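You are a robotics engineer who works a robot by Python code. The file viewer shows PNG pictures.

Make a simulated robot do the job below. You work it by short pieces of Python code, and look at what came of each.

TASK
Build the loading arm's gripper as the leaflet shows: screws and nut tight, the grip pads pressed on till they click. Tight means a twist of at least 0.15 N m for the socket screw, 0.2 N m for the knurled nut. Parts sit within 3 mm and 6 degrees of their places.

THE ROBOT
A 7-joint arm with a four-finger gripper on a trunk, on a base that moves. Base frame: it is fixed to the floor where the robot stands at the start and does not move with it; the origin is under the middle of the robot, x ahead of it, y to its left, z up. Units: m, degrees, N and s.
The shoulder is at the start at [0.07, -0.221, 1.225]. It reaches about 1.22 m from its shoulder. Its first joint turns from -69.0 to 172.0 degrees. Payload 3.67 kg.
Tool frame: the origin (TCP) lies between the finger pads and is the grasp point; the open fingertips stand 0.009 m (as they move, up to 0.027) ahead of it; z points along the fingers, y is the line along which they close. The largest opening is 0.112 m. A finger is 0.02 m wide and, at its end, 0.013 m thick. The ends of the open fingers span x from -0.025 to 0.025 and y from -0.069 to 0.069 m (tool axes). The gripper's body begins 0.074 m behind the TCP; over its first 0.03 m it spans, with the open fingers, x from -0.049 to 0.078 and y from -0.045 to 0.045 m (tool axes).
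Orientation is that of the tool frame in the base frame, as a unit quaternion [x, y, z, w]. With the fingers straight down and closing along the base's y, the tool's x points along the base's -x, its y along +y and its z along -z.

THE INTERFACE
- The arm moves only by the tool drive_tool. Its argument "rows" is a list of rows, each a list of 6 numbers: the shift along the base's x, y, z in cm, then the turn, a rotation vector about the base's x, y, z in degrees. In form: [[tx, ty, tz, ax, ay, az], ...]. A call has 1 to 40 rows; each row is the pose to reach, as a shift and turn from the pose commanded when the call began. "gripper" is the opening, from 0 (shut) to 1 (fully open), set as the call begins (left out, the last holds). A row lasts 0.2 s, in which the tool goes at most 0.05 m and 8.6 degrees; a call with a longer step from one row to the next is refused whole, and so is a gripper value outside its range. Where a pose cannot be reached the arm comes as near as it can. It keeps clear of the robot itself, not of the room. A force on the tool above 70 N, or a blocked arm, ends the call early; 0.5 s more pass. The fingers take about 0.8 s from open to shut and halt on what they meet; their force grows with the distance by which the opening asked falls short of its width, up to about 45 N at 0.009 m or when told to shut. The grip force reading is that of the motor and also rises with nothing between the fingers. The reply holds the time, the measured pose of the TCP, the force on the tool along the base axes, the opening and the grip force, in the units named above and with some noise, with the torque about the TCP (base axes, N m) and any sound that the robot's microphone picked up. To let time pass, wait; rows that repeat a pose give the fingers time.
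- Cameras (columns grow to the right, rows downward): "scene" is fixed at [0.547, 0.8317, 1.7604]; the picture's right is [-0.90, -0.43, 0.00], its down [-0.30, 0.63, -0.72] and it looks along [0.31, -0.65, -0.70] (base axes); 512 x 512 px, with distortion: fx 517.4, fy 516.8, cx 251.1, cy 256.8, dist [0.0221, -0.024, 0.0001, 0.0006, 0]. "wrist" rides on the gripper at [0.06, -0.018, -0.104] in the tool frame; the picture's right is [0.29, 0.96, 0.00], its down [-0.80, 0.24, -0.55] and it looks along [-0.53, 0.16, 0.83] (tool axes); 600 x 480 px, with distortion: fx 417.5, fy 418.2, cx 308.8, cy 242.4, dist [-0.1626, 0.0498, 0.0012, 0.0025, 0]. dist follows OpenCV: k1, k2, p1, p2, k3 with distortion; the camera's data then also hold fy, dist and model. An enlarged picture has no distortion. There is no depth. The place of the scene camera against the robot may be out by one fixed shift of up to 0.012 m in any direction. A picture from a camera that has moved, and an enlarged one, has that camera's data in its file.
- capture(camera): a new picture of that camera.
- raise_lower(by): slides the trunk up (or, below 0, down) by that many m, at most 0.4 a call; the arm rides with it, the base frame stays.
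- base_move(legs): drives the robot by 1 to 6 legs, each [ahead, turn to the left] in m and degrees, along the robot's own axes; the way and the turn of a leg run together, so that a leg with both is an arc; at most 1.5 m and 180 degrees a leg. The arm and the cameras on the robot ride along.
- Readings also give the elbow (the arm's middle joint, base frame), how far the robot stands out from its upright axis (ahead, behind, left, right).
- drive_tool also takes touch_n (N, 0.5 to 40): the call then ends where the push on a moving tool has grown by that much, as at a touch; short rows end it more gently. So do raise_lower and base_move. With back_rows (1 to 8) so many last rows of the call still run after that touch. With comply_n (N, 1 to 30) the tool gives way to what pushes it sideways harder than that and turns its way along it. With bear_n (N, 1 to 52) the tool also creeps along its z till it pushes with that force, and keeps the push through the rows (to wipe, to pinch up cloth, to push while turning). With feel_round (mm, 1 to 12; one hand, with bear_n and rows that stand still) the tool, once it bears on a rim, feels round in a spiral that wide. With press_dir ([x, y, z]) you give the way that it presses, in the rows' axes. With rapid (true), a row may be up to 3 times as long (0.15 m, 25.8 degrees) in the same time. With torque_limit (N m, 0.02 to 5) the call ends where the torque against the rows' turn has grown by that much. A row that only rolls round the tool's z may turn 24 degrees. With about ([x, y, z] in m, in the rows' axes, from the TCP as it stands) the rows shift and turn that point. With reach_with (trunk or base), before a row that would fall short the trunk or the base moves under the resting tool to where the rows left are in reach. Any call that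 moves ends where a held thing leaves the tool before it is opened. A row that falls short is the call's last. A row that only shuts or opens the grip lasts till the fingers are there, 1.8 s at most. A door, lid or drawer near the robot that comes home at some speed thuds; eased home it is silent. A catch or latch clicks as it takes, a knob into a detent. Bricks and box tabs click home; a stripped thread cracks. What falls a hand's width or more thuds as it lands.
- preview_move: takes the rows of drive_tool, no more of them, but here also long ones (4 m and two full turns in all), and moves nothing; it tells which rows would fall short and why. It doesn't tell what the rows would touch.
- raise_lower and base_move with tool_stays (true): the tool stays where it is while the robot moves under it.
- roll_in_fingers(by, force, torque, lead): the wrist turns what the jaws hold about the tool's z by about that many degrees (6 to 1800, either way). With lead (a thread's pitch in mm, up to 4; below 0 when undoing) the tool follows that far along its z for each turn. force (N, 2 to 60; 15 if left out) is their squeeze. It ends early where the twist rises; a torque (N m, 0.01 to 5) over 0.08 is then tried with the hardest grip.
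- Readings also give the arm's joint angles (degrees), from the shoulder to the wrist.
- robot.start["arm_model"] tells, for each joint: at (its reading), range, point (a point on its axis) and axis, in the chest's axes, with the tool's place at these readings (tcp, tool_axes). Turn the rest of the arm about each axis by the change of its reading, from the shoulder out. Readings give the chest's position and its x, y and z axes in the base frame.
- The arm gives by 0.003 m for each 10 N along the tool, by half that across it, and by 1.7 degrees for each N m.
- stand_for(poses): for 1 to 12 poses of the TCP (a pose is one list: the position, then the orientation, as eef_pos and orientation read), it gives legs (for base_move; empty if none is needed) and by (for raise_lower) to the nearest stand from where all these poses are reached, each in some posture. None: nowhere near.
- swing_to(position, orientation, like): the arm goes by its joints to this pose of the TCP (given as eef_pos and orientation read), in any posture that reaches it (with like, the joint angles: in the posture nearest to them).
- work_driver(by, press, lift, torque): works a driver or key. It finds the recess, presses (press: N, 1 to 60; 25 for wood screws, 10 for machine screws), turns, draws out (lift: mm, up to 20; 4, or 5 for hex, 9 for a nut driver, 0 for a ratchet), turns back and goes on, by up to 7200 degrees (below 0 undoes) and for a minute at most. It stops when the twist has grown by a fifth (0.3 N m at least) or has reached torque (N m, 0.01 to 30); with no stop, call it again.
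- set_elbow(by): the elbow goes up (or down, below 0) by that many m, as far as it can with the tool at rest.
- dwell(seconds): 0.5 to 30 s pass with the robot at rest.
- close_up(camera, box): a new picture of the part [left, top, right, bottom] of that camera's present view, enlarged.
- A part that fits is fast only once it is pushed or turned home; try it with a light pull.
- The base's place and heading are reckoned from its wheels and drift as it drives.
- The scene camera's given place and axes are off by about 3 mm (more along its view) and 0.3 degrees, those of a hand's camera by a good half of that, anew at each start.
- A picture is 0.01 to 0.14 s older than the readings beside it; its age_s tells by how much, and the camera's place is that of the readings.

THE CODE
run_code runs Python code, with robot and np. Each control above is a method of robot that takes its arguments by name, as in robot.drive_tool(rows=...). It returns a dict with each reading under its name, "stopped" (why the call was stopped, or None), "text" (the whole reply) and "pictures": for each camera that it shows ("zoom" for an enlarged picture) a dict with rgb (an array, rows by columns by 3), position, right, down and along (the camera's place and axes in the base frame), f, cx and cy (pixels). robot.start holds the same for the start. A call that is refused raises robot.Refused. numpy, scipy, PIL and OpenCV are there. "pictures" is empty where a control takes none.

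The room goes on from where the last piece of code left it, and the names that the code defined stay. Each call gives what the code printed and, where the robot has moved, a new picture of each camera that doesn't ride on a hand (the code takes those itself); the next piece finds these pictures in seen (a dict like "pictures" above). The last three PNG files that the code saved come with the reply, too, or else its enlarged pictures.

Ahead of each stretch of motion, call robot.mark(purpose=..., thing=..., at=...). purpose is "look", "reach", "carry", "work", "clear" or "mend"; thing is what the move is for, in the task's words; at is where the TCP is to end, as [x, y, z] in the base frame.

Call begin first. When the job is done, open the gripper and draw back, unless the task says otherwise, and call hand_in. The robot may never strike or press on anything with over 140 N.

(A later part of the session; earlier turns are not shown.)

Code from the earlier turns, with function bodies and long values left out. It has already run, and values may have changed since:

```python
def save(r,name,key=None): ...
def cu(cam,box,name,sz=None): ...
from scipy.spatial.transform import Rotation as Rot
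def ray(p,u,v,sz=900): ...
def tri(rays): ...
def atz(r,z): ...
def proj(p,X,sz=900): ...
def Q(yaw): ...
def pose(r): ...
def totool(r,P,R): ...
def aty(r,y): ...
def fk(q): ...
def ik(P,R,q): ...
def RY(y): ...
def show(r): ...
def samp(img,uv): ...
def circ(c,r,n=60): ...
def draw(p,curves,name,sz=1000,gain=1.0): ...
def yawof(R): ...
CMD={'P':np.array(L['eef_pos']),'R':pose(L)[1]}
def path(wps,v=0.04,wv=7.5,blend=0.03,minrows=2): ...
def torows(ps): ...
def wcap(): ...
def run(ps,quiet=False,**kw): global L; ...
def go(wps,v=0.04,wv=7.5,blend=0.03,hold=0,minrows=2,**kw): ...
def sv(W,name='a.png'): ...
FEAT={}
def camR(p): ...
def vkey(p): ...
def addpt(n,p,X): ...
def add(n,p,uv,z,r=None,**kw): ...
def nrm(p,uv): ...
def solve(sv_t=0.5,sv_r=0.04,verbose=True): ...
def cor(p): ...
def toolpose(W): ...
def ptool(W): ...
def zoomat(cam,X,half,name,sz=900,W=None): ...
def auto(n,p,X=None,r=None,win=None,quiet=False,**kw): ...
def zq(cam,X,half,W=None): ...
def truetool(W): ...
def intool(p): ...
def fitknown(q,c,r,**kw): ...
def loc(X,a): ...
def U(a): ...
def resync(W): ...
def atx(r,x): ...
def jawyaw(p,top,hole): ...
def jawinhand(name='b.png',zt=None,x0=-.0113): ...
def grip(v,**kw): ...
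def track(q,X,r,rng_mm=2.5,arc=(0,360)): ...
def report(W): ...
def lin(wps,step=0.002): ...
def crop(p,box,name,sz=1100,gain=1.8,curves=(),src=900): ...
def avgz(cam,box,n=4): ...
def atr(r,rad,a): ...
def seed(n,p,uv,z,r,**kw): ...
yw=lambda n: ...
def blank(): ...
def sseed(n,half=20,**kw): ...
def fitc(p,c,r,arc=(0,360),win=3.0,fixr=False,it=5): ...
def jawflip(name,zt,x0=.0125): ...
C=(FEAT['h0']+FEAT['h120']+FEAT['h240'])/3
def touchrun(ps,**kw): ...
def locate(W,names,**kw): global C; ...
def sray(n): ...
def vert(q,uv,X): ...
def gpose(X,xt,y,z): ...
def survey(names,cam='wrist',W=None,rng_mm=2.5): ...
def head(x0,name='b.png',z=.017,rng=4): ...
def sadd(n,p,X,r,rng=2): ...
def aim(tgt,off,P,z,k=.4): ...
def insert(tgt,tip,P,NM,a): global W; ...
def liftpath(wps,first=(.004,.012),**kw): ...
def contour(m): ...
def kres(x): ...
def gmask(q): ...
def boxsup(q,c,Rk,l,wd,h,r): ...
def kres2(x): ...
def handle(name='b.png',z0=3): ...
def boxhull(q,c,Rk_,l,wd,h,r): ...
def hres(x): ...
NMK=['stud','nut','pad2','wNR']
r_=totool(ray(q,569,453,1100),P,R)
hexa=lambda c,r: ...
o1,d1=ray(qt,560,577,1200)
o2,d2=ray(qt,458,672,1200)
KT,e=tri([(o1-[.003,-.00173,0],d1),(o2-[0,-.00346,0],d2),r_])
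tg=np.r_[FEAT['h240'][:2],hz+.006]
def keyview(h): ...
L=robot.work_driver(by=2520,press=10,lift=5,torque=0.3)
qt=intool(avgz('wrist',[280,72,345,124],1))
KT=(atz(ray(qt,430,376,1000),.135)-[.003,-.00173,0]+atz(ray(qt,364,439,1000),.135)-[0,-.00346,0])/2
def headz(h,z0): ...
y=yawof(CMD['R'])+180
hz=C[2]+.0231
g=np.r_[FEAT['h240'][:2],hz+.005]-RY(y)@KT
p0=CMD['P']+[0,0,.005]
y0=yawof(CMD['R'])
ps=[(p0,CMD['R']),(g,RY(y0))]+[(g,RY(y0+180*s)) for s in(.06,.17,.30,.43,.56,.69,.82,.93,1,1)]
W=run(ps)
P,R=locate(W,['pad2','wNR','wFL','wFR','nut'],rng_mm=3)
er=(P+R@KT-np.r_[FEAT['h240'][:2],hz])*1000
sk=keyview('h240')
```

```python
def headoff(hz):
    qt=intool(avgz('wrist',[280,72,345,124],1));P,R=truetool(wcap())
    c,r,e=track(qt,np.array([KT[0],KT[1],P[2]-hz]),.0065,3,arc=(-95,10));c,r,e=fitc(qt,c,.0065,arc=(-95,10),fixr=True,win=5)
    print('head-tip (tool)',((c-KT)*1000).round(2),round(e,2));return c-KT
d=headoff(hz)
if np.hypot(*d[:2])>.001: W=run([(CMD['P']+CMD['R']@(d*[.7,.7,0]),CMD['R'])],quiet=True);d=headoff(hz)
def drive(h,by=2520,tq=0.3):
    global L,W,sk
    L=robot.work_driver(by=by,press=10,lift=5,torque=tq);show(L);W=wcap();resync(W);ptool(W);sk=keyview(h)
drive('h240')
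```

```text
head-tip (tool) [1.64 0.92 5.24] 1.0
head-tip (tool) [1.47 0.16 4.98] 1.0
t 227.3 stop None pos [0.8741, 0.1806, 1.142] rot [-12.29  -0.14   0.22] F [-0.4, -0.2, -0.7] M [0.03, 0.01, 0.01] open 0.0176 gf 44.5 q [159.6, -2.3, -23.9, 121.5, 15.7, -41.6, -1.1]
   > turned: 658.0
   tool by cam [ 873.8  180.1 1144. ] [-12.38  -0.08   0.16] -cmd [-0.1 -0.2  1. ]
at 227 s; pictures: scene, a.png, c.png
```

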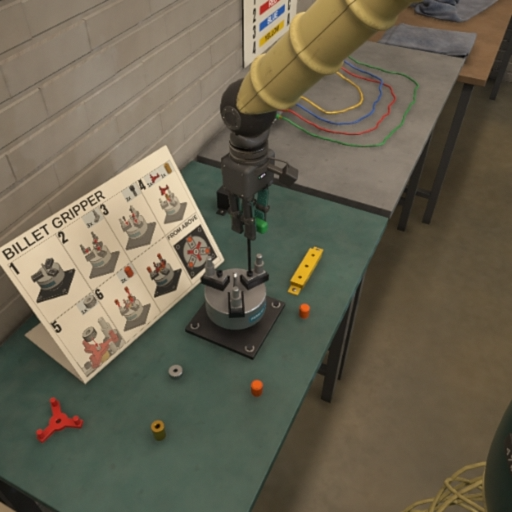

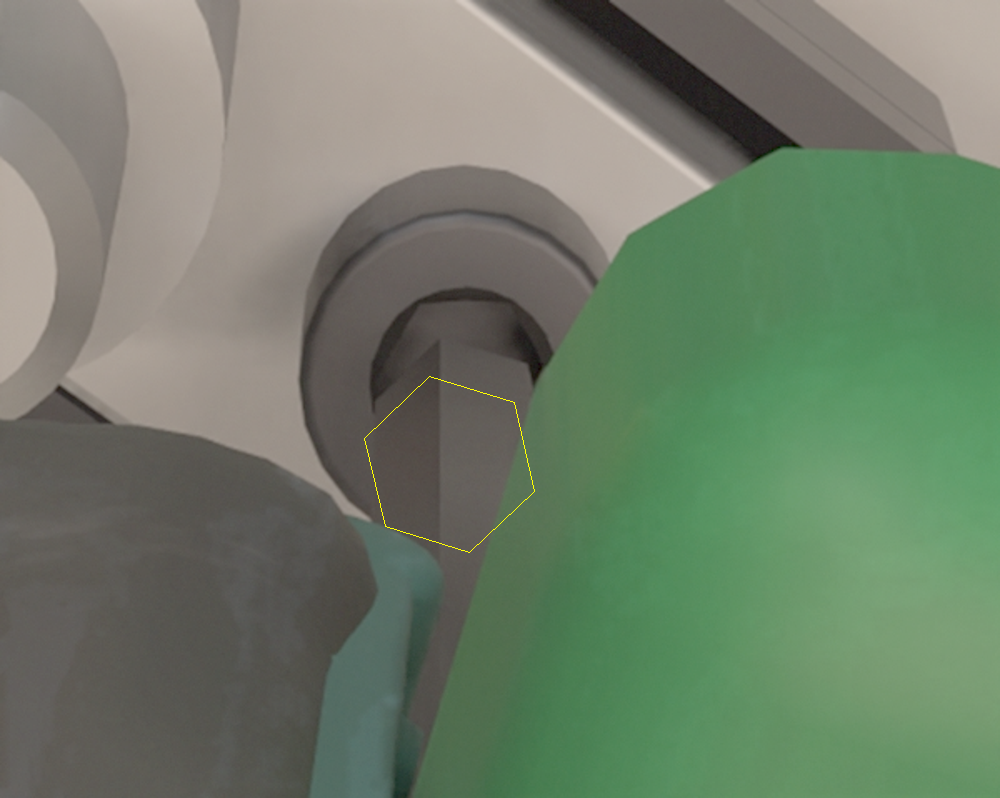

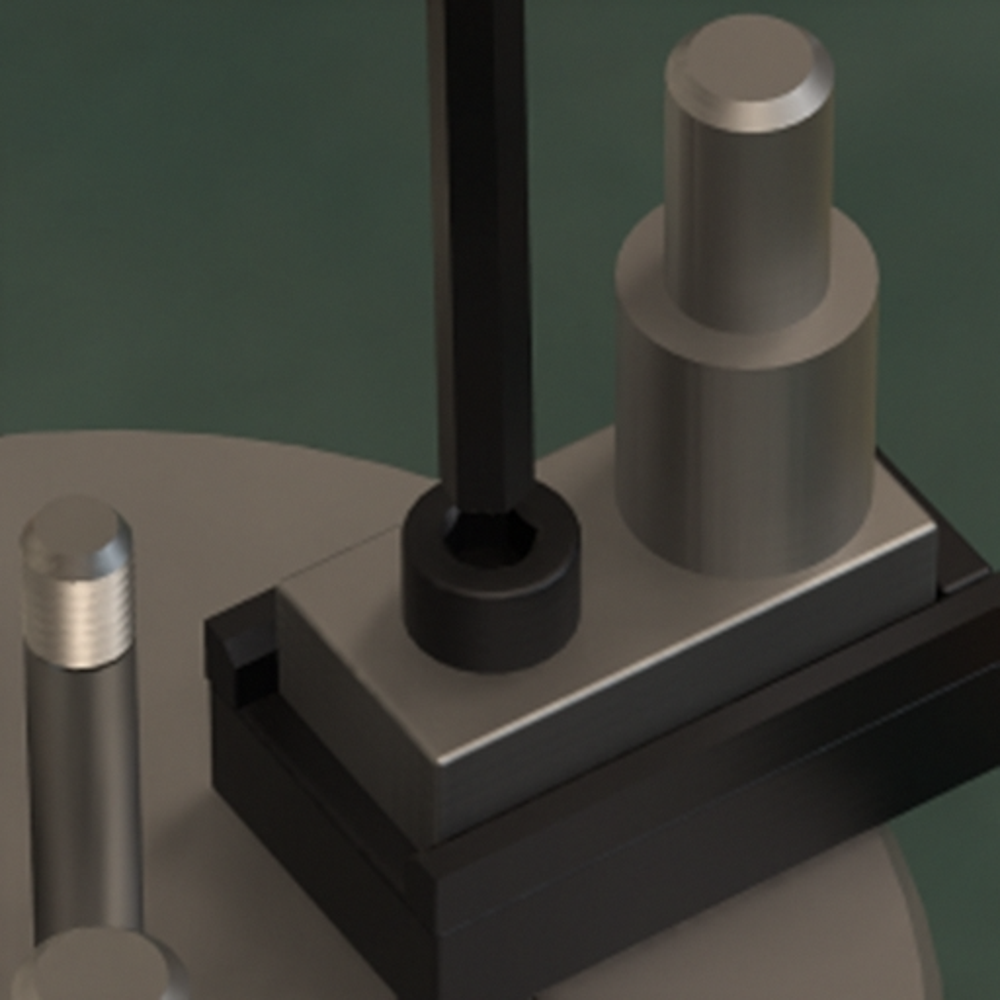

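```python
def settip(uv):
    global KT
    qt=intool(avgz('wrist',[280,72,345,124],1));KT=atz(ray(qt,*uv,1000),KT[2])-[.003,-.00173,0];print('tip',KT*1000)
def rewind(h,hz,y1=150):
    global W
    y0=yawof(CMD['R']);tp=np.r_[FEAT[h][:2],hz+.0055]
    ps=[]
    if (CMD['P']+CMD['R']@KT)[2]<hz+.004: ps=[(np.r_[CMD['P'][:2],hz+.0055+KT[2]],CMD['R'])]
    ps+=[(tp-RY(y0)@KT,RY(y0))];g=tp-RY(y1)@KT
    ps=ps[:-1]+[(g,RY(y0))]
    n=int(np.ceil(abs(y1-y0)/23))+1;wt=np.r_[.5,np.ones(n-2),.5];ss=np.cumsum(wt)/wt.sum()
    W=run(ps+[(g,RY(y0+(y1-y0)*s)) for s in ss]+[(g,RY(y1))])
    trim(hz)
def trim(hz):
    global W
    d=headoff(hz)
    if np.hypot(*d[:2])>.0014: W=run([(CMD['P']+CMD['R']@(d*[.8,.8,0]),CMD['R'])],quiet=True);d=headoff(hz)
    return d
settip((440,340));hz=C[2]+.0208
rewind('h240',hz)
drive('h240')
```

```text
tip [  1.018   -0.5176 135.    ]
t 230.0 stop None pos [0.8709, 0.1808, 1.1435] rot [150.09   0.16   0.28] F [0.1, -0.2, -0.2] M [-0.01, 0.02, 0.01] open 0.0176 gf 44.4 q [168.3, 36.2, 0.2, 121.7, -45.2, -54.1, -107.4]
   > joints allow a turn about the tool's z of: [220.0, -80.0]
   cmd [0.8713 0.1804 1.1446] meas-cmd [-0.3972  0.3941 -1.0612] cam in cmd tool [  59.7901  -16.8461 -104.5388]
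head-tip (tool) [0.95 0.25 6.43] 1.0
t 244.5 stop the twist has grown pos [0.8737, 0.1796, 1.1328] rot [36.73 -0.33  1.2 ] F [0.2, 0.7, -0.8] M [0.07, -0.01, 0.01] open 0.0176 gf 45.5 q [163.6, 10.3, -16.1, 122.1, -6.2, -39.0, -30.1]
   > turned: 63.0
   > stopped: the twist has grown
   tool by cam [ 872.5  178.3 1133. ] [36.84 -0.35  1.01] -cmd [-0.6 -0.6  0.1]
at 244 s; pictures: scene, a.png, c.png
```

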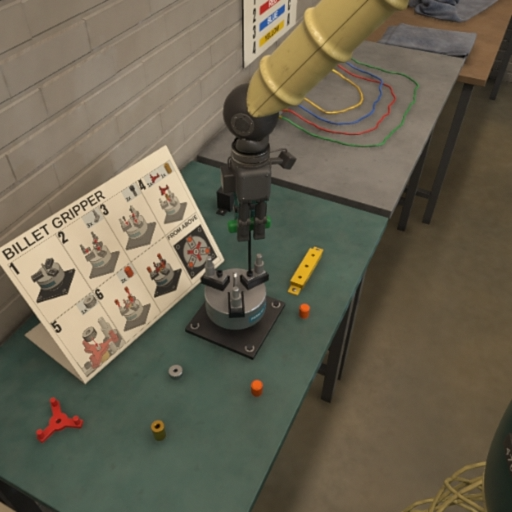

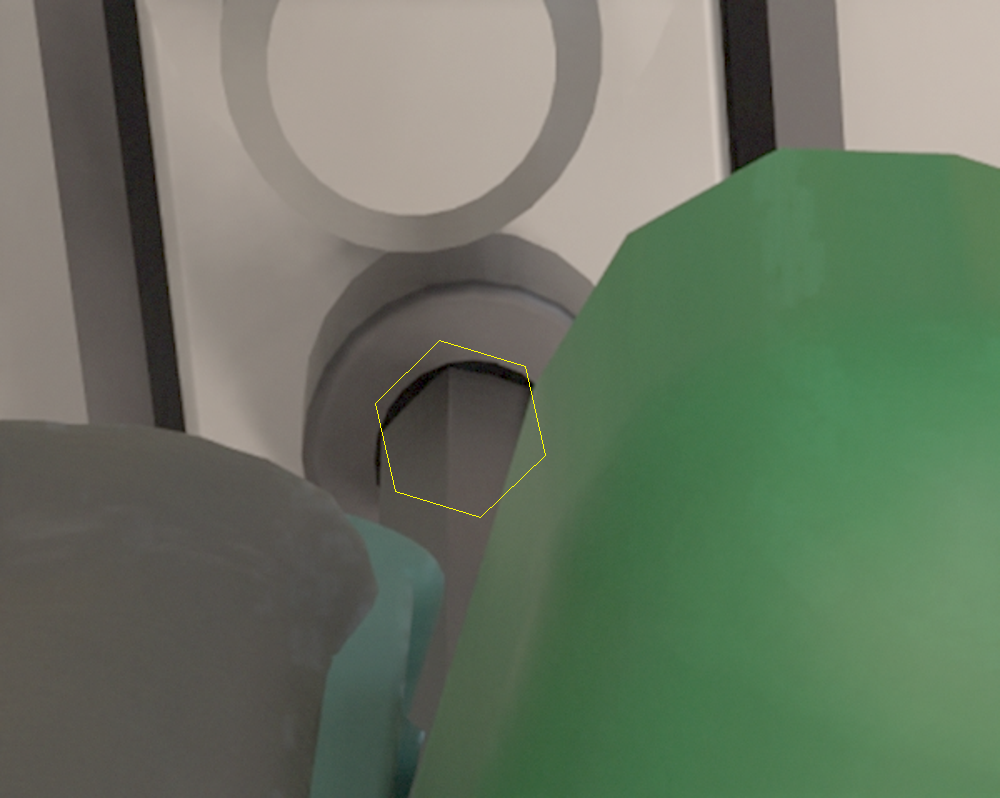

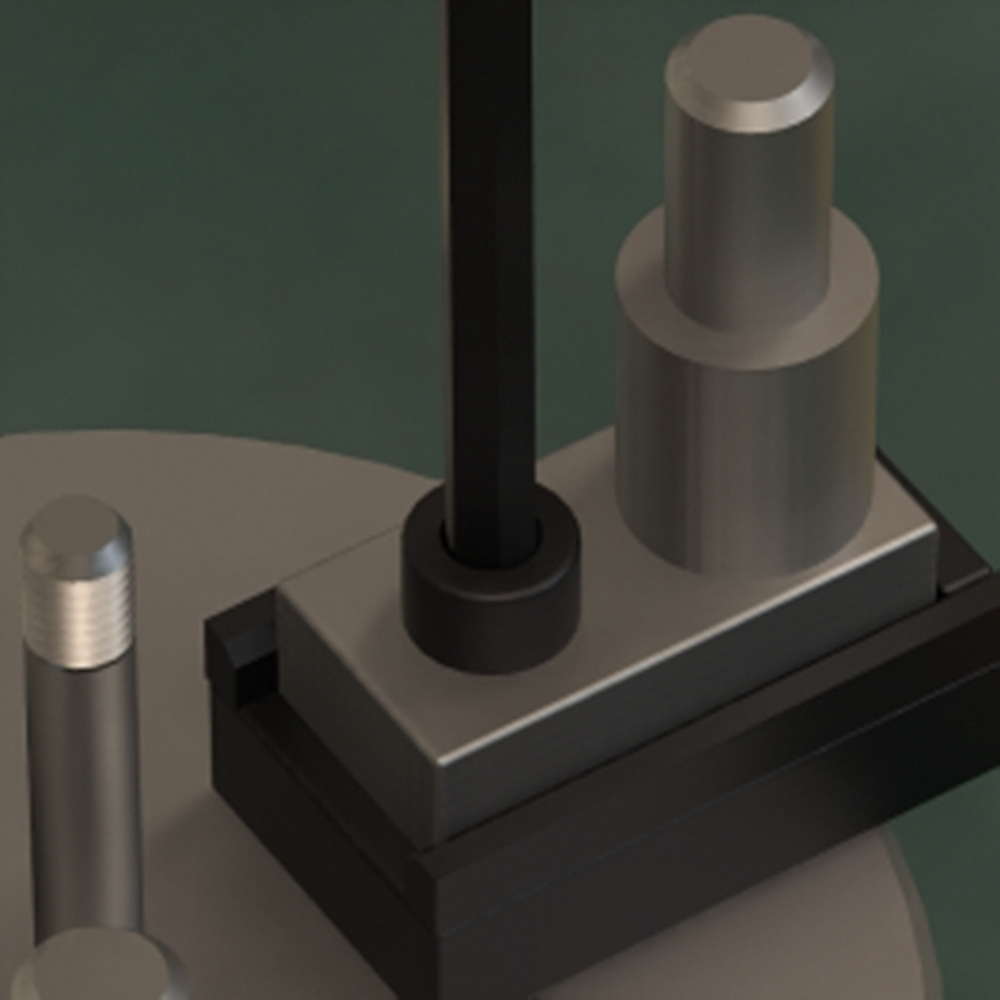

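```python
def twistcheck(lim=.22,step=1.2,n=14):
    global W
    P0,R0_=CMD['P'].copy(),CMD['R'].copy();tp=P0+R0_@KT;ps=[]
    for k in range(1,n+1):
        R=R0_@Rot.from_euler('z',k*step,degrees=True).as_matrix();ps.append((tp-R@KT,R))
    W=run(ps,torque_limit=lim);resync(W);print('turned by',yawof(R0_)-yawof(CMD['R']))
twistcheck();sk=keyview('h240')
```

```text
t 246.0 stop stopped in row 6: the torque grew by the amount asked; the commanded pose is now the measured one pos [0.8723, 0.1799, 1.1322] rot [32.05 -0.53  0.63] F [-0.1, -0.6, 0.5] M [-0.02, 0.05, 0.09] open 0.0176 gf 44.5 q [163.3, 9.0, -16.7, 122.3, -4.4, -38.7, -27.0]
   > joints allow a turn about the tool's z of: [110.0, -200.0]
   > stopped in row 6: the torque grew by the amount asked; the commanded pose is now the measured one
   cmd [0.8734 0.1788 1.1329] meas-cmd [-1.0518  1.134  -0.716 ] cam in cmd tool [  55.5208  -27.6364 -105.324 ]
turned by 4.692036068734218
at 246 s; pictures: scene, a.png, c.png
```

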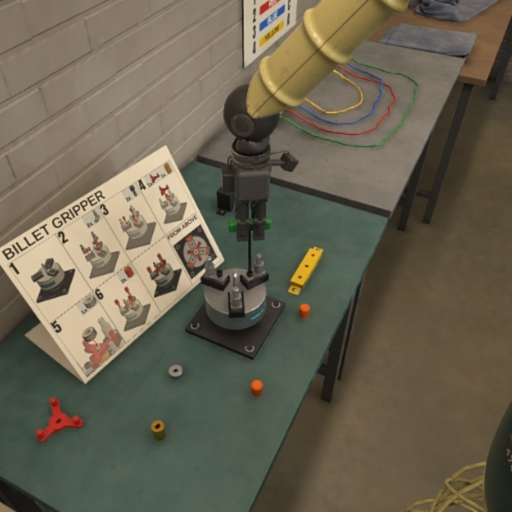

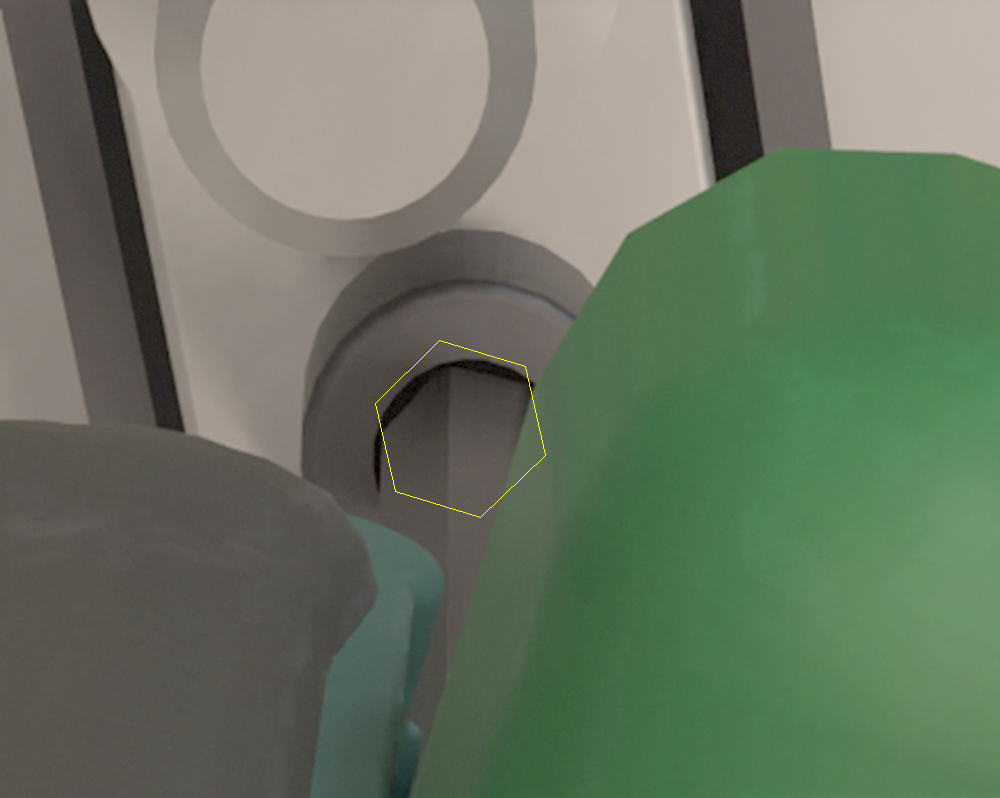

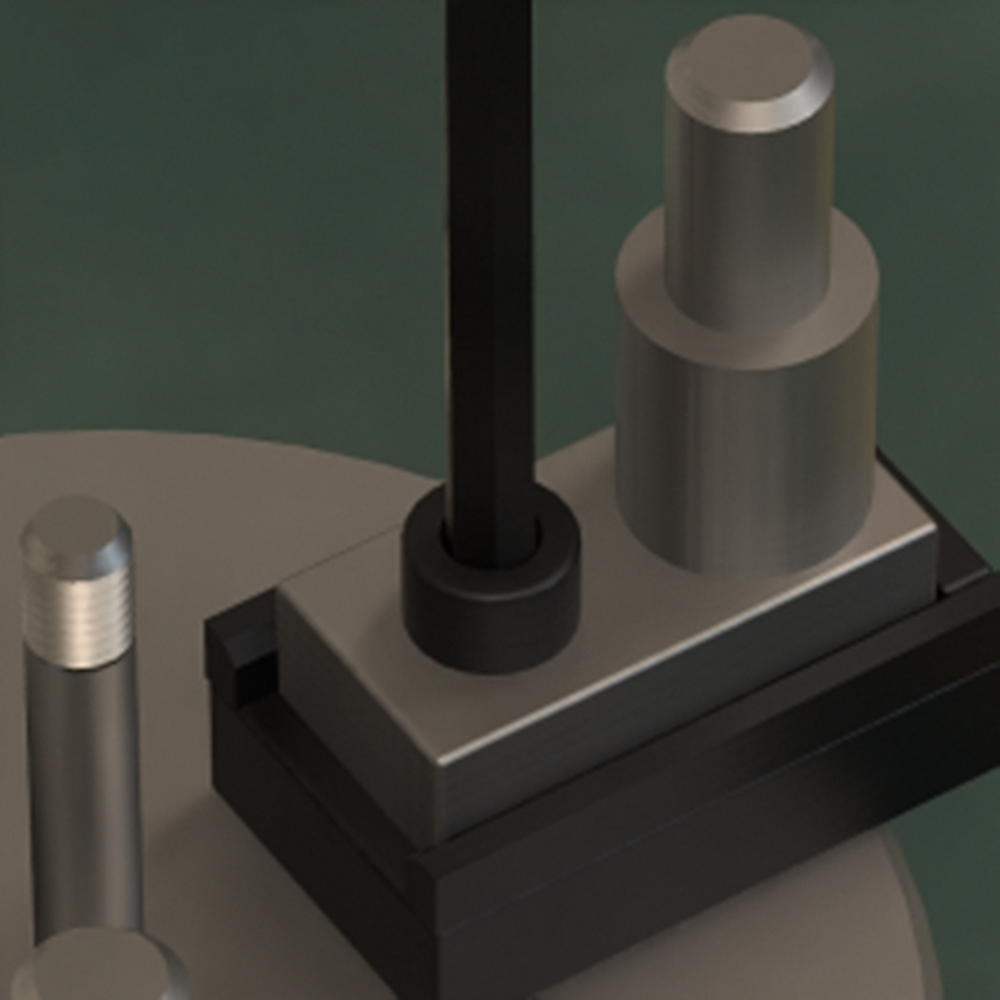

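```python
def nextscrew(h,name,y1=150):
    global W,hz
    P0,R0_=CMD['P'].copy(),CMD['R']@Rot.from_euler('z',-2.5,degrees=True).as_matrix()
    hz=C[2]+.0252;g=np.r_[FEAT[h][:2],hz+.006]-RY(y1)@KT
    robot.mark(purpose='carry',thing='T-handle hex key, to the '+name,at=list(g))
    ps=[(P0-R0_[:,2]*d,R0_) for d in(0.0003,.004,.012)]
    sv_=dict(CMD);CMD['P'],CMD['R']=ps[-1];ps+=path([(P0+[0,0,.028],yawof(R0_)+20),(g+[0,0,.014],y1-15),(g,y1)],v=.03,wv=8.4,blend=.012);CMD.update(sv_)
    W=run(ps+[ps[-1]]);ptool(W)
    robot.mark(purpose='work',thing=name,at=list(g-[0,0,.015]))
nextscrew('h0','second socket screw');sk=keyview('h0');headoff(hz);
```

```text
t 250.4 stop None pos [0.9241, 0.2108, 1.1485] rot [149.62   0.17  -0.19] F [-0.6, -0.3, 0.1] M [0.02, -0.01, 0.02] open 0.0176 gf 45.0 q [161.4, 34.4, 5.3, 114.3, -43.1, -55.7, -107.9]
   > joints allow a turn about the tool's z of: [220.0, -80.0]
   cmd [0.9242 0.2103 1.1495] meas-cmd [-0.0741  0.5284 -0.9612] cam in cmd tool [  59.7992  -18.2766 -104.1388]
   tool by cam [ 924.   210.8 1149.7] [149.73   0.11  -0.06] -cmd [-0.2  0.5  0.2]
head-tip (tool) [ 2.06 -0.87  6.24] 0.04
at 250 s; pictures: scene, a.png, c.png
```

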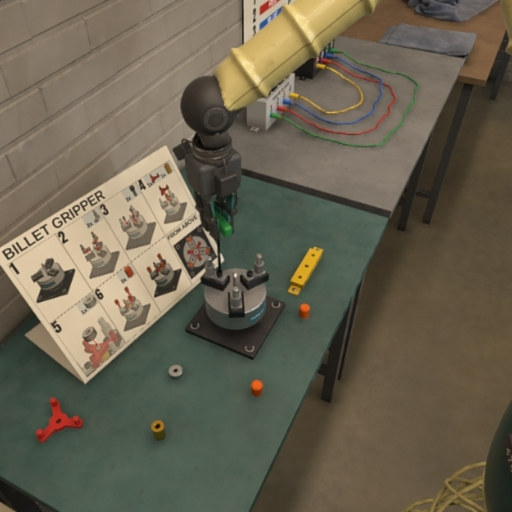

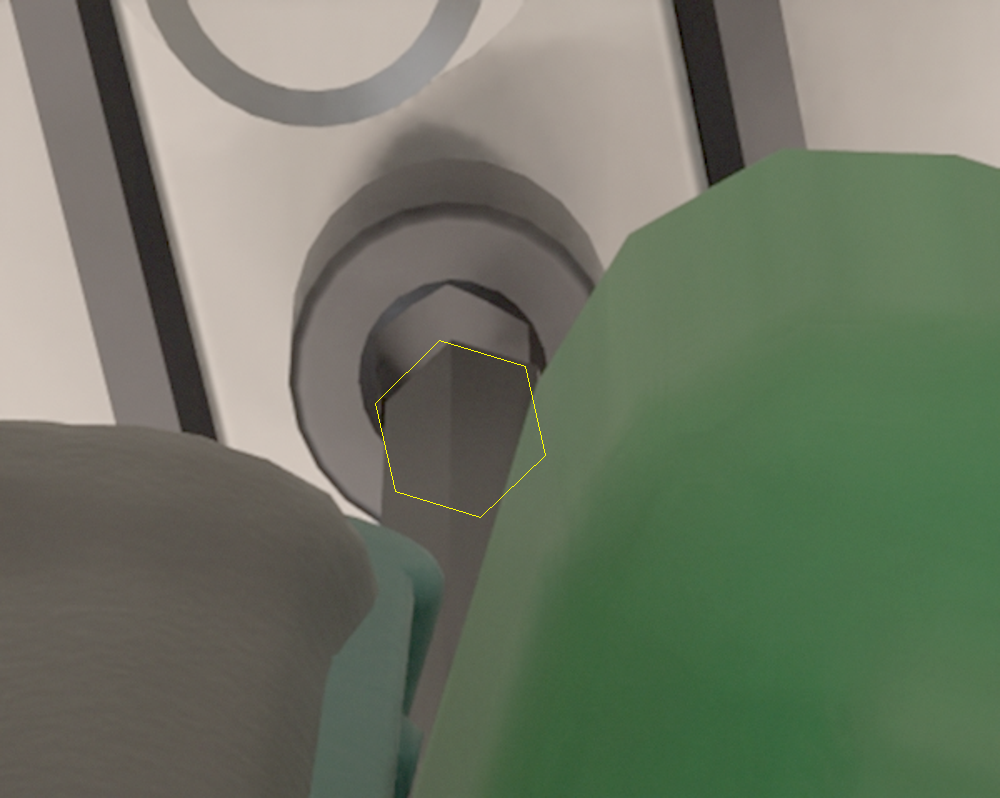

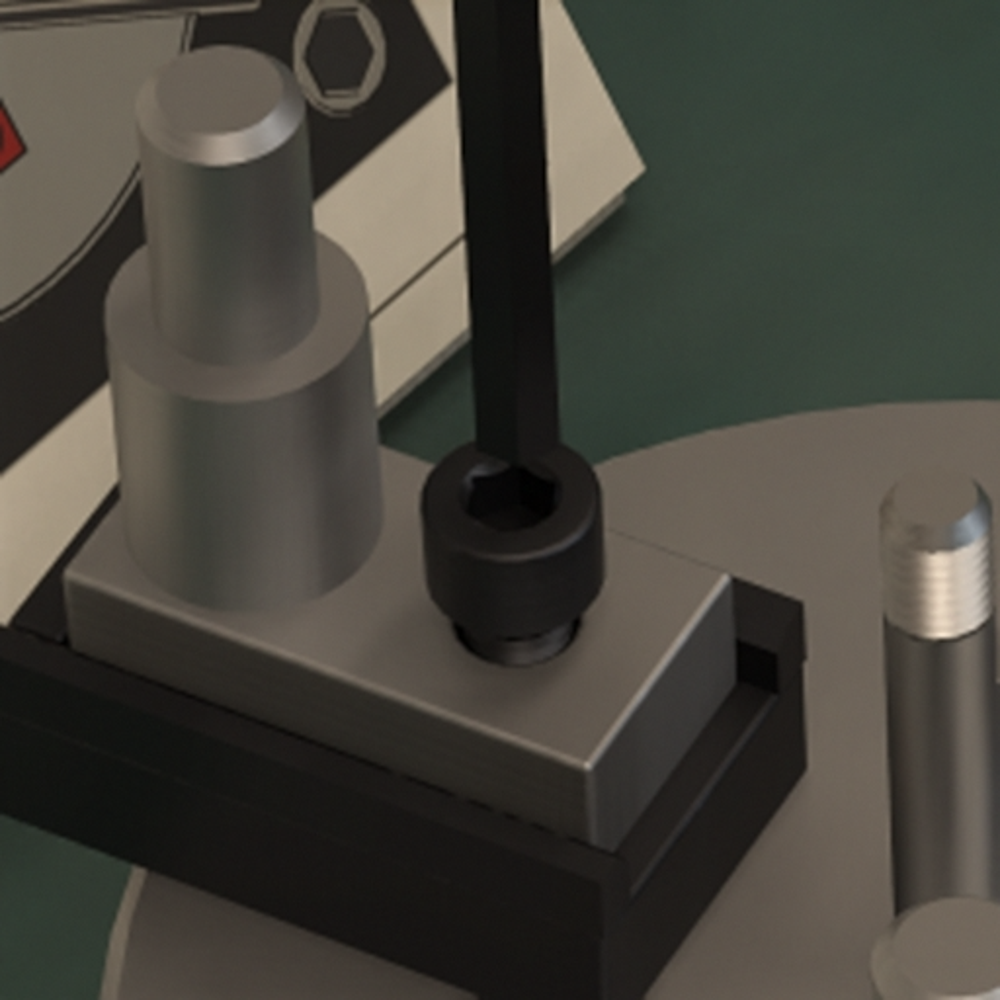

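```python
settip((450,342));d=trim(hz)
if np.hypot(*d[:2])<.0018: drive('h0')
```

```text
tip [  1.0579  -0.1258 135.    ]
head-tip (tool) [ 2.01 -1.26  6.24] 0.04
head-tip (tool) [0.53 0.33 6.61] 0.04
t 313.1 stop None pos [0.9235, 0.2084, 1.1463] rot [-50.41  -1.64  -0.01] F [0.1, 0.4, 0.4] M [0.04, 0.01, -0.06] open 0.0176 gf 44.8 q [154.1, -8.0, -26.1, 115.3, 25.4, -45.1, 31.8]
   > turned: 253.0
   tool by cam [ 923.1  209.5 1147.9] [-50.44  -1.6   -0.25] -cmd [-0.2  0.5  0.8]
at 313 s; pictures: scene, a.png, c.png
```

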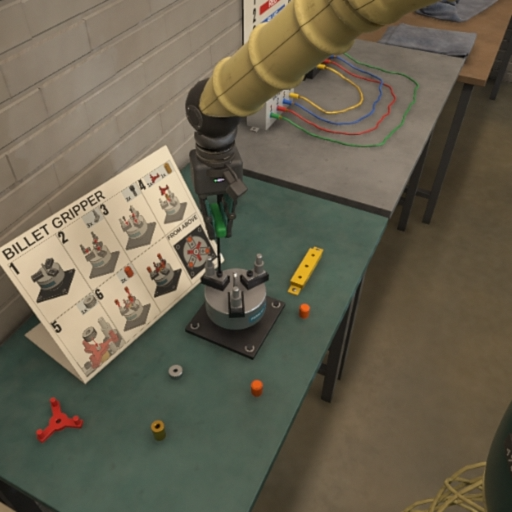

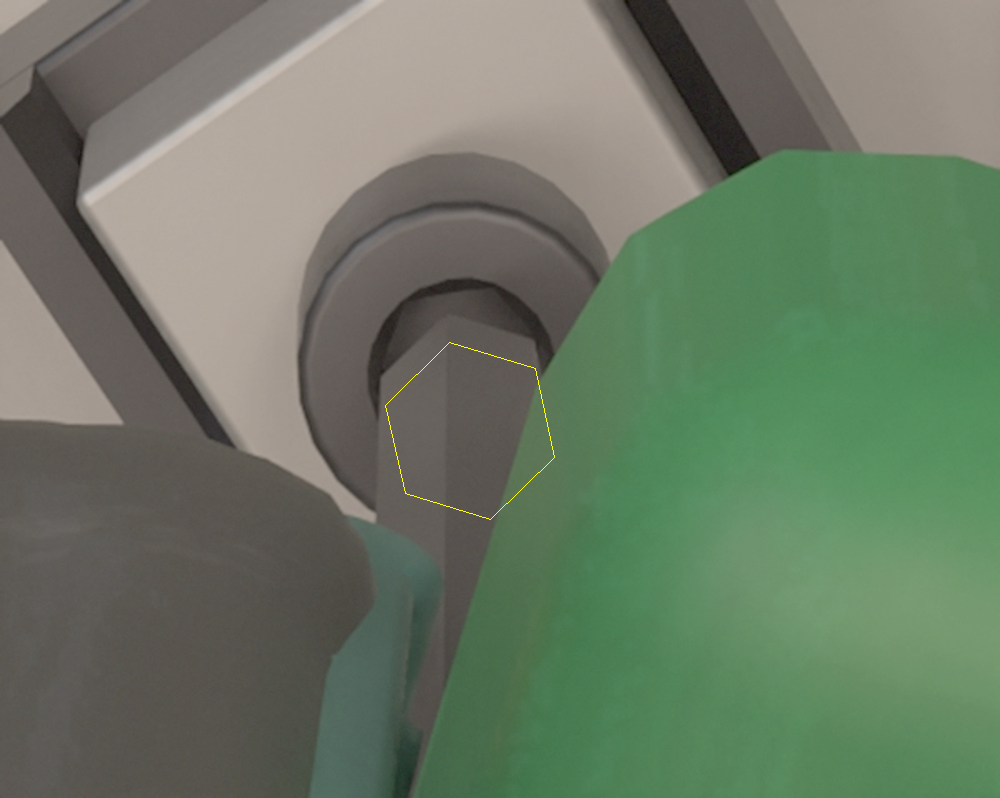

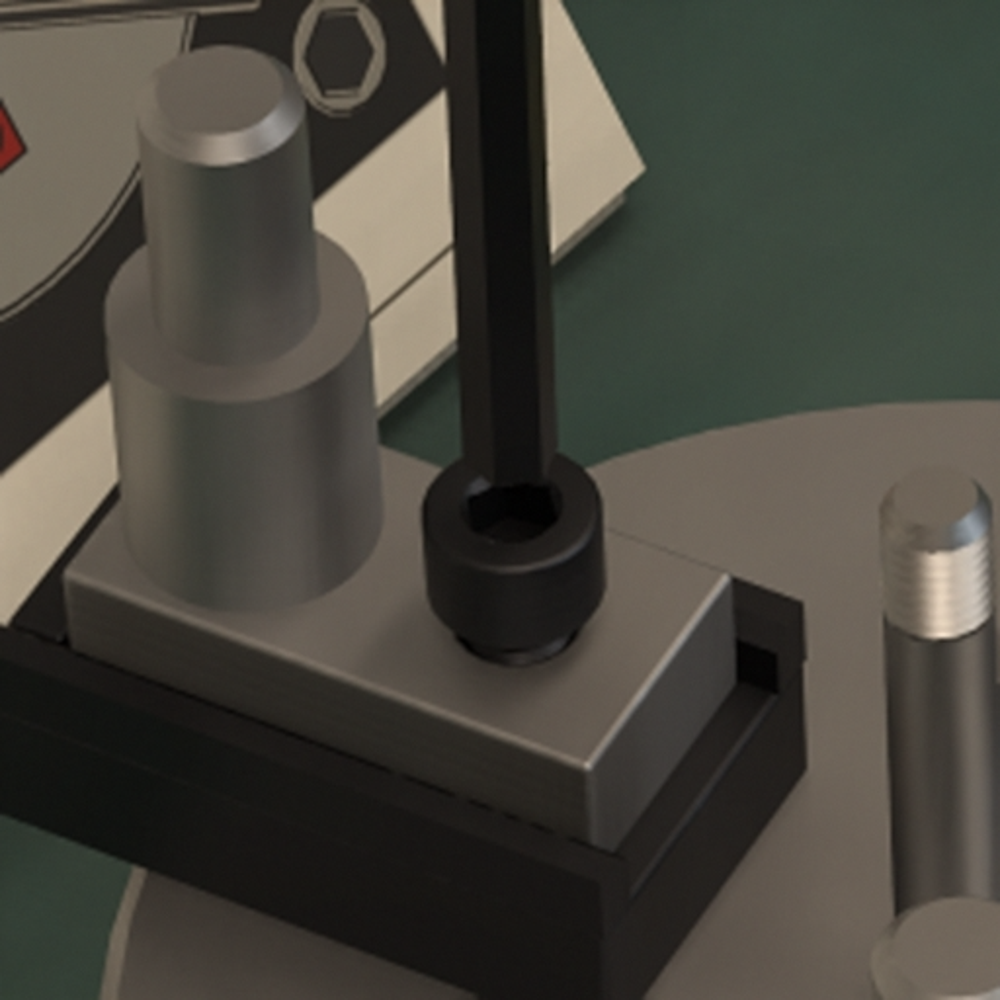

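```python
settip((448,314));hz=C[2]+.0238
rewind('h0',hz,y1=160)
drive('h0')
```

```text
tip [  2.0359  -0.5014 135.    ]
t 316.1 stop None pos [0.9239, 0.2107, 1.148] rot [159.72   0.    -0.  ] F [-0.1, 1.2, -1.1] M [-0.01, 0.0, -0.01] open 0.0176 gf 44.9 q [160.8, 39.0, 9.0, 114.5, -48.3, -58.8, -113.7]
   > joints allow a turn about the tool's z of: [240.0, -70.0]
   cmd [0.9232 0.2104 1.1476] meas-cmd [0.67   0.2639 0.4388] cam in cmd tool [  61.1682  -17.2234 -105.9388]
head-tip (tool) [0.73 0.02 7.22] 0.05
t 364.4 stop None pos [0.9254, 0.2101, 1.1458] rot [-45.54  -1.01  -0.55] F [-0.8, -0.7, -0.8] M [0.01, 0.01, -0.02] open 0.0176 gf 44.7 q [154.4, -6.1, -24.3, 114.6, 21.2, -44.8, 30.6]
   > turned: 688.0
   tool by cam [ 926.2  208.8 1146.2] [-45.43  -0.88  -0.55] -cmd [ 0.4 -0.6  0.2]
at 364 s; pictures: scene, a.png, c.png
```

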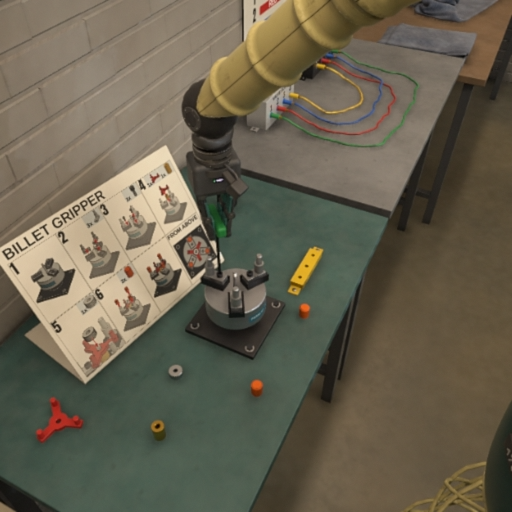

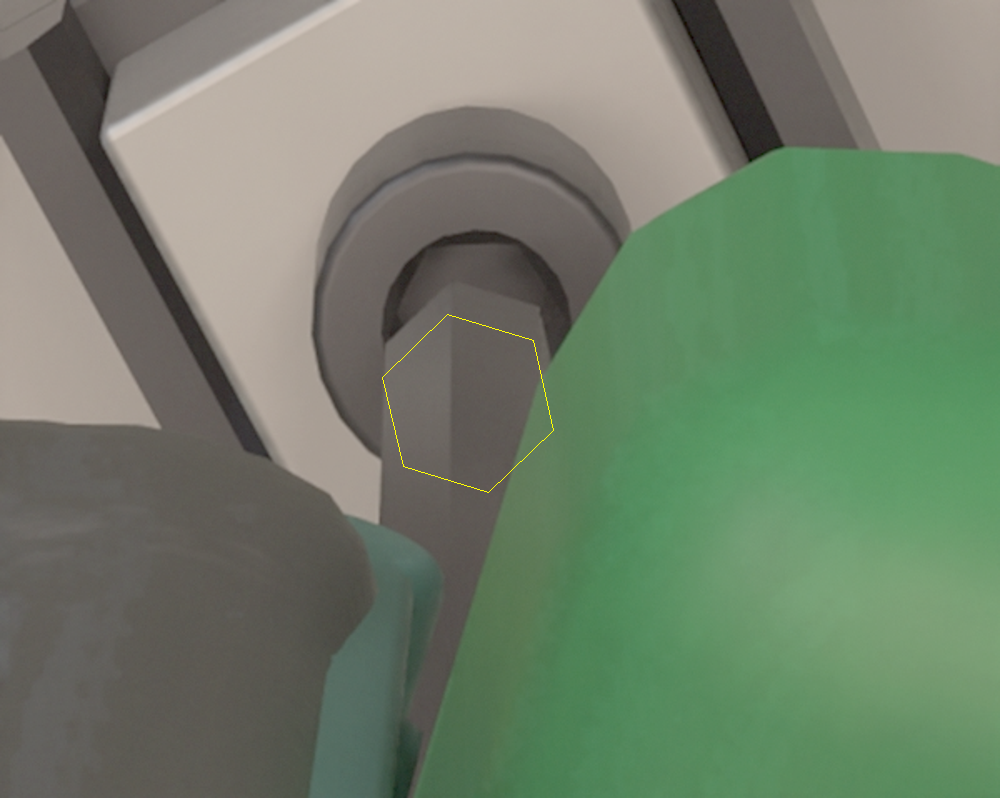

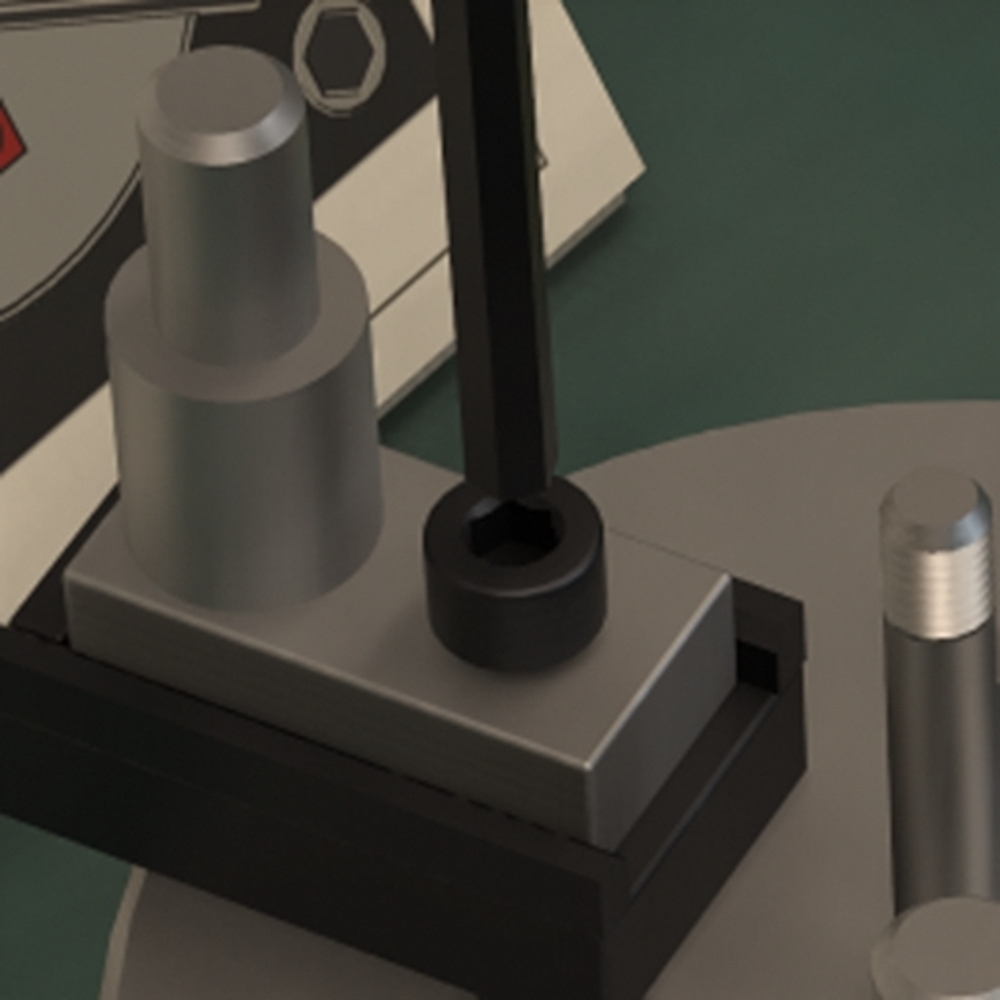

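```python
settip((453,281));hz=C[2]+.0214
rewind('h0',hz,y1=165)
drive('h0')
```

```text
tip [  3.2639  -0.6706 135.    ]
t 367.4 stop None pos [0.9217, 0.2111, 1.1436] rot [165.05   0.23   0.03] F [0.2, 0.2, -0.5] M [-0.04, -0.01, -0.01] open 0.0176 gf 44.9 q [160.4, 40.3, 9.9, 114.8, -49.5, -59.5, -117.9]
   > joints allow a turn about the tool's z of: [250.0, -60.0]
   cmd [0.922  0.2104 1.1452] meas-cmd [-0.2883  0.6922 -1.5612] cam in cmd tool [  59.9885  -18.0328 -101.7388]
head-tip (tool) [1.46 0.48 3.38] 0.02
head-tip (tool) [ 1.68 -1.1   5.04] 1.0
t 397.9 stop the twist has grown pos [0.9273, 0.2108, 1.1335] rot [-55.55  -1.2   -1.41] F [-1.4, -0.3, 0.4] M [-0.05, 0.08, 0.06] open 0.0176 gf 44.8 q [152.3, -8.8, -26.1, 115.1, 25.7, -44.3, 37.1]
   > turned: 374.0
   > stopped: the twist has grown
   tool by cam [ 926.   209.8 1132.9] [-55.64  -1.16  -1.41] -cmd [-0.6 -0.5 -0.3]
at 398 s; pictures: scene, a.png, c.png
```

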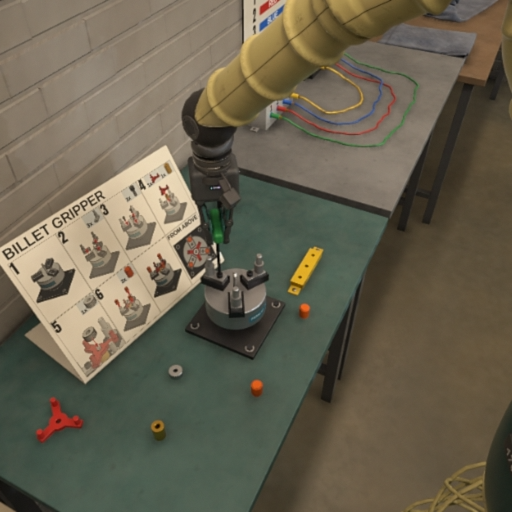

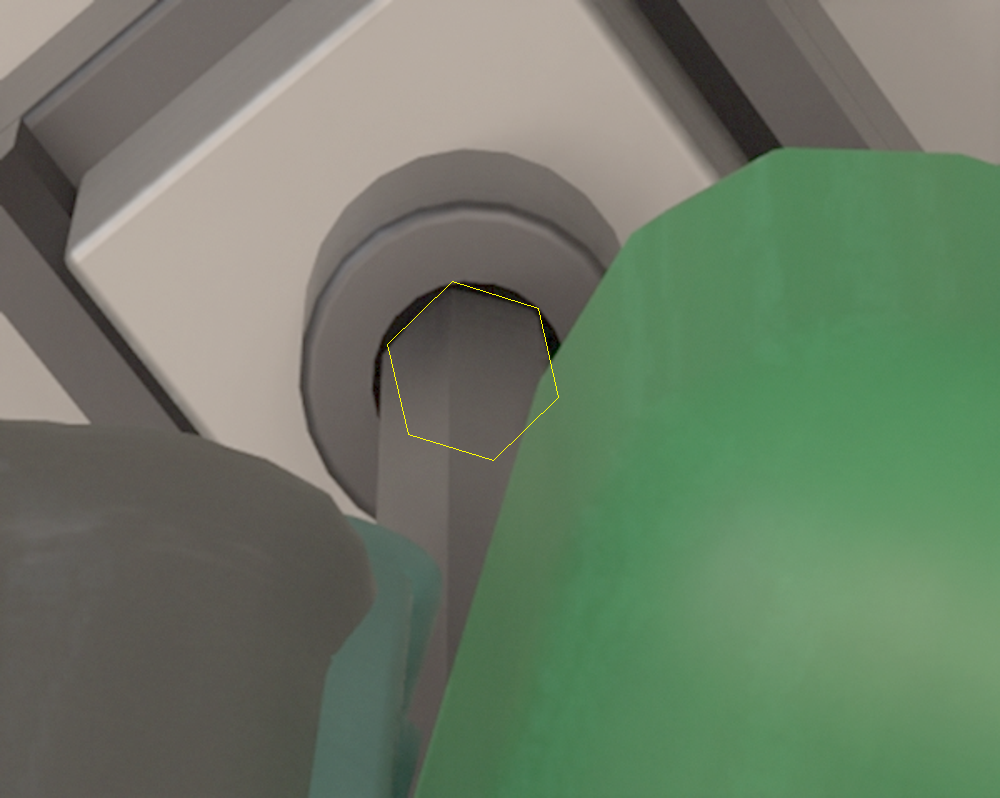

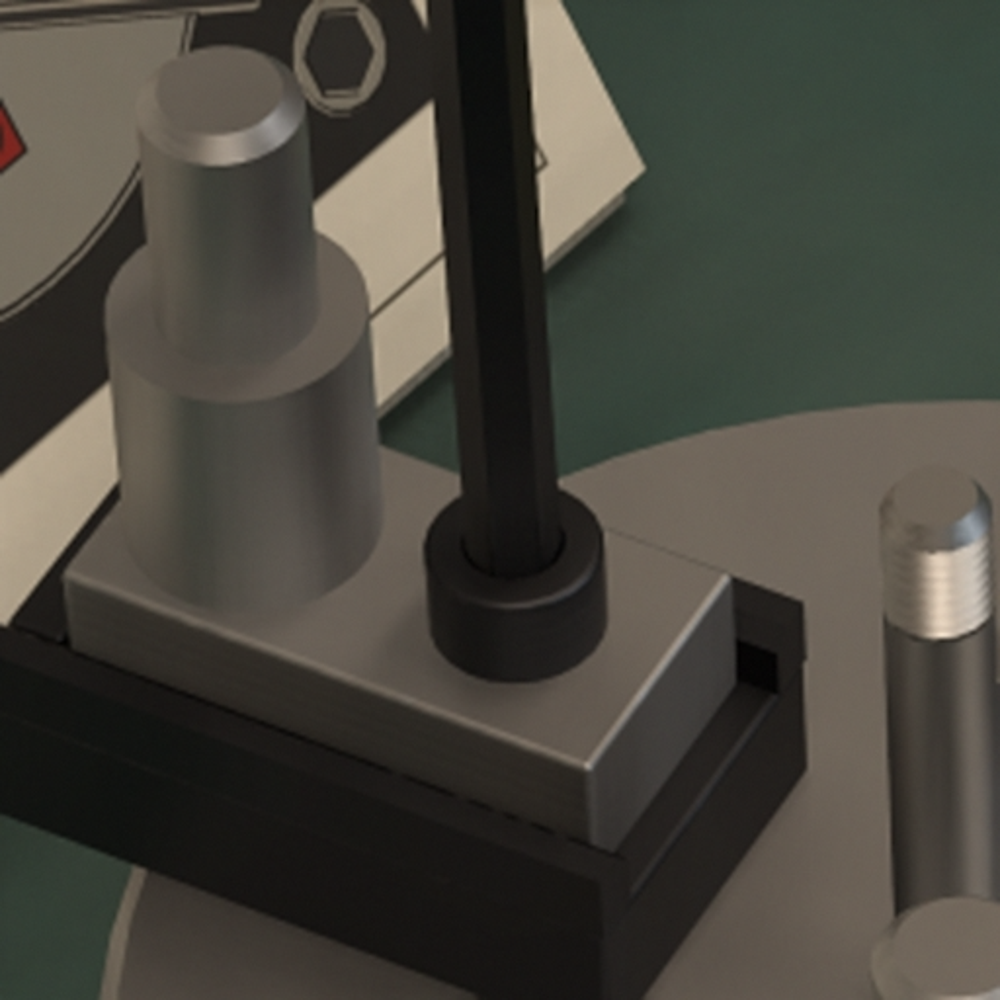

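```python
KT=np.array([.004,-.001,.135])
twistcheck()
assert L['stopped']
nextscrew('h120','third socket screw',y1=160);sk=keyview('h120');headoff(hz);
```

```text
t 398.9 stop stopped in row 3: the torque grew by the amount asked; the commanded pose is now the measured one pos [0.927, 0.2111, 1.1322] rot [-57.14  -0.71  -1.56] F [-0.1, 0.4, -0.9] M [0.02, 0.02, 0.09] open 0.0176 gf 44.8 q [151.9, -9.2, -26.5, 114.8, 26.0, -45.0, 38.3]
   > joints allow a turn about the tool's z of: [20.0, -290.0]
   > stopped in row 3: the torque grew by the amount asked; the commanded pose is now the measured one
   cmd [0.9257 0.2095 1.1332] meas-cmd [ 1.2657  1.5732 -1.0031] cam in cmd tool [  53.8218  -31.3672 -105.4297]
turned by 1.4951517949244106
t 405.4 stop None pos [0.8699, 0.2407, 1.1499] rot [159.96  -0.09  -0.13] F [0.5, 0.3, -0.2] M [0.0, -0.01, 0.0] open 0.0176 gf 44.8 q [163.4, 36.9, 10.1, 121.3, -47.9, -56.6, -108.3]
   > joints allow a turn about the tool's z of: [220.0, -80.0]
   cmd [0.8691 0.2415 1.1495] meas-cmd [ 0.803  -0.8319  0.4388] cam in cmd tool [  60.4032  -17.3751 -105.3388]
   tool by cam [ 869.4  240.7 1150.7] [159.92  -0.06  -0.09] -cmd [ 0.3 -0.8  1.3]
head-tip (tool) [ 0.85 -0.78  7.27] 1.0
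at 405 s; pictures: scene, a.png, c.png
```

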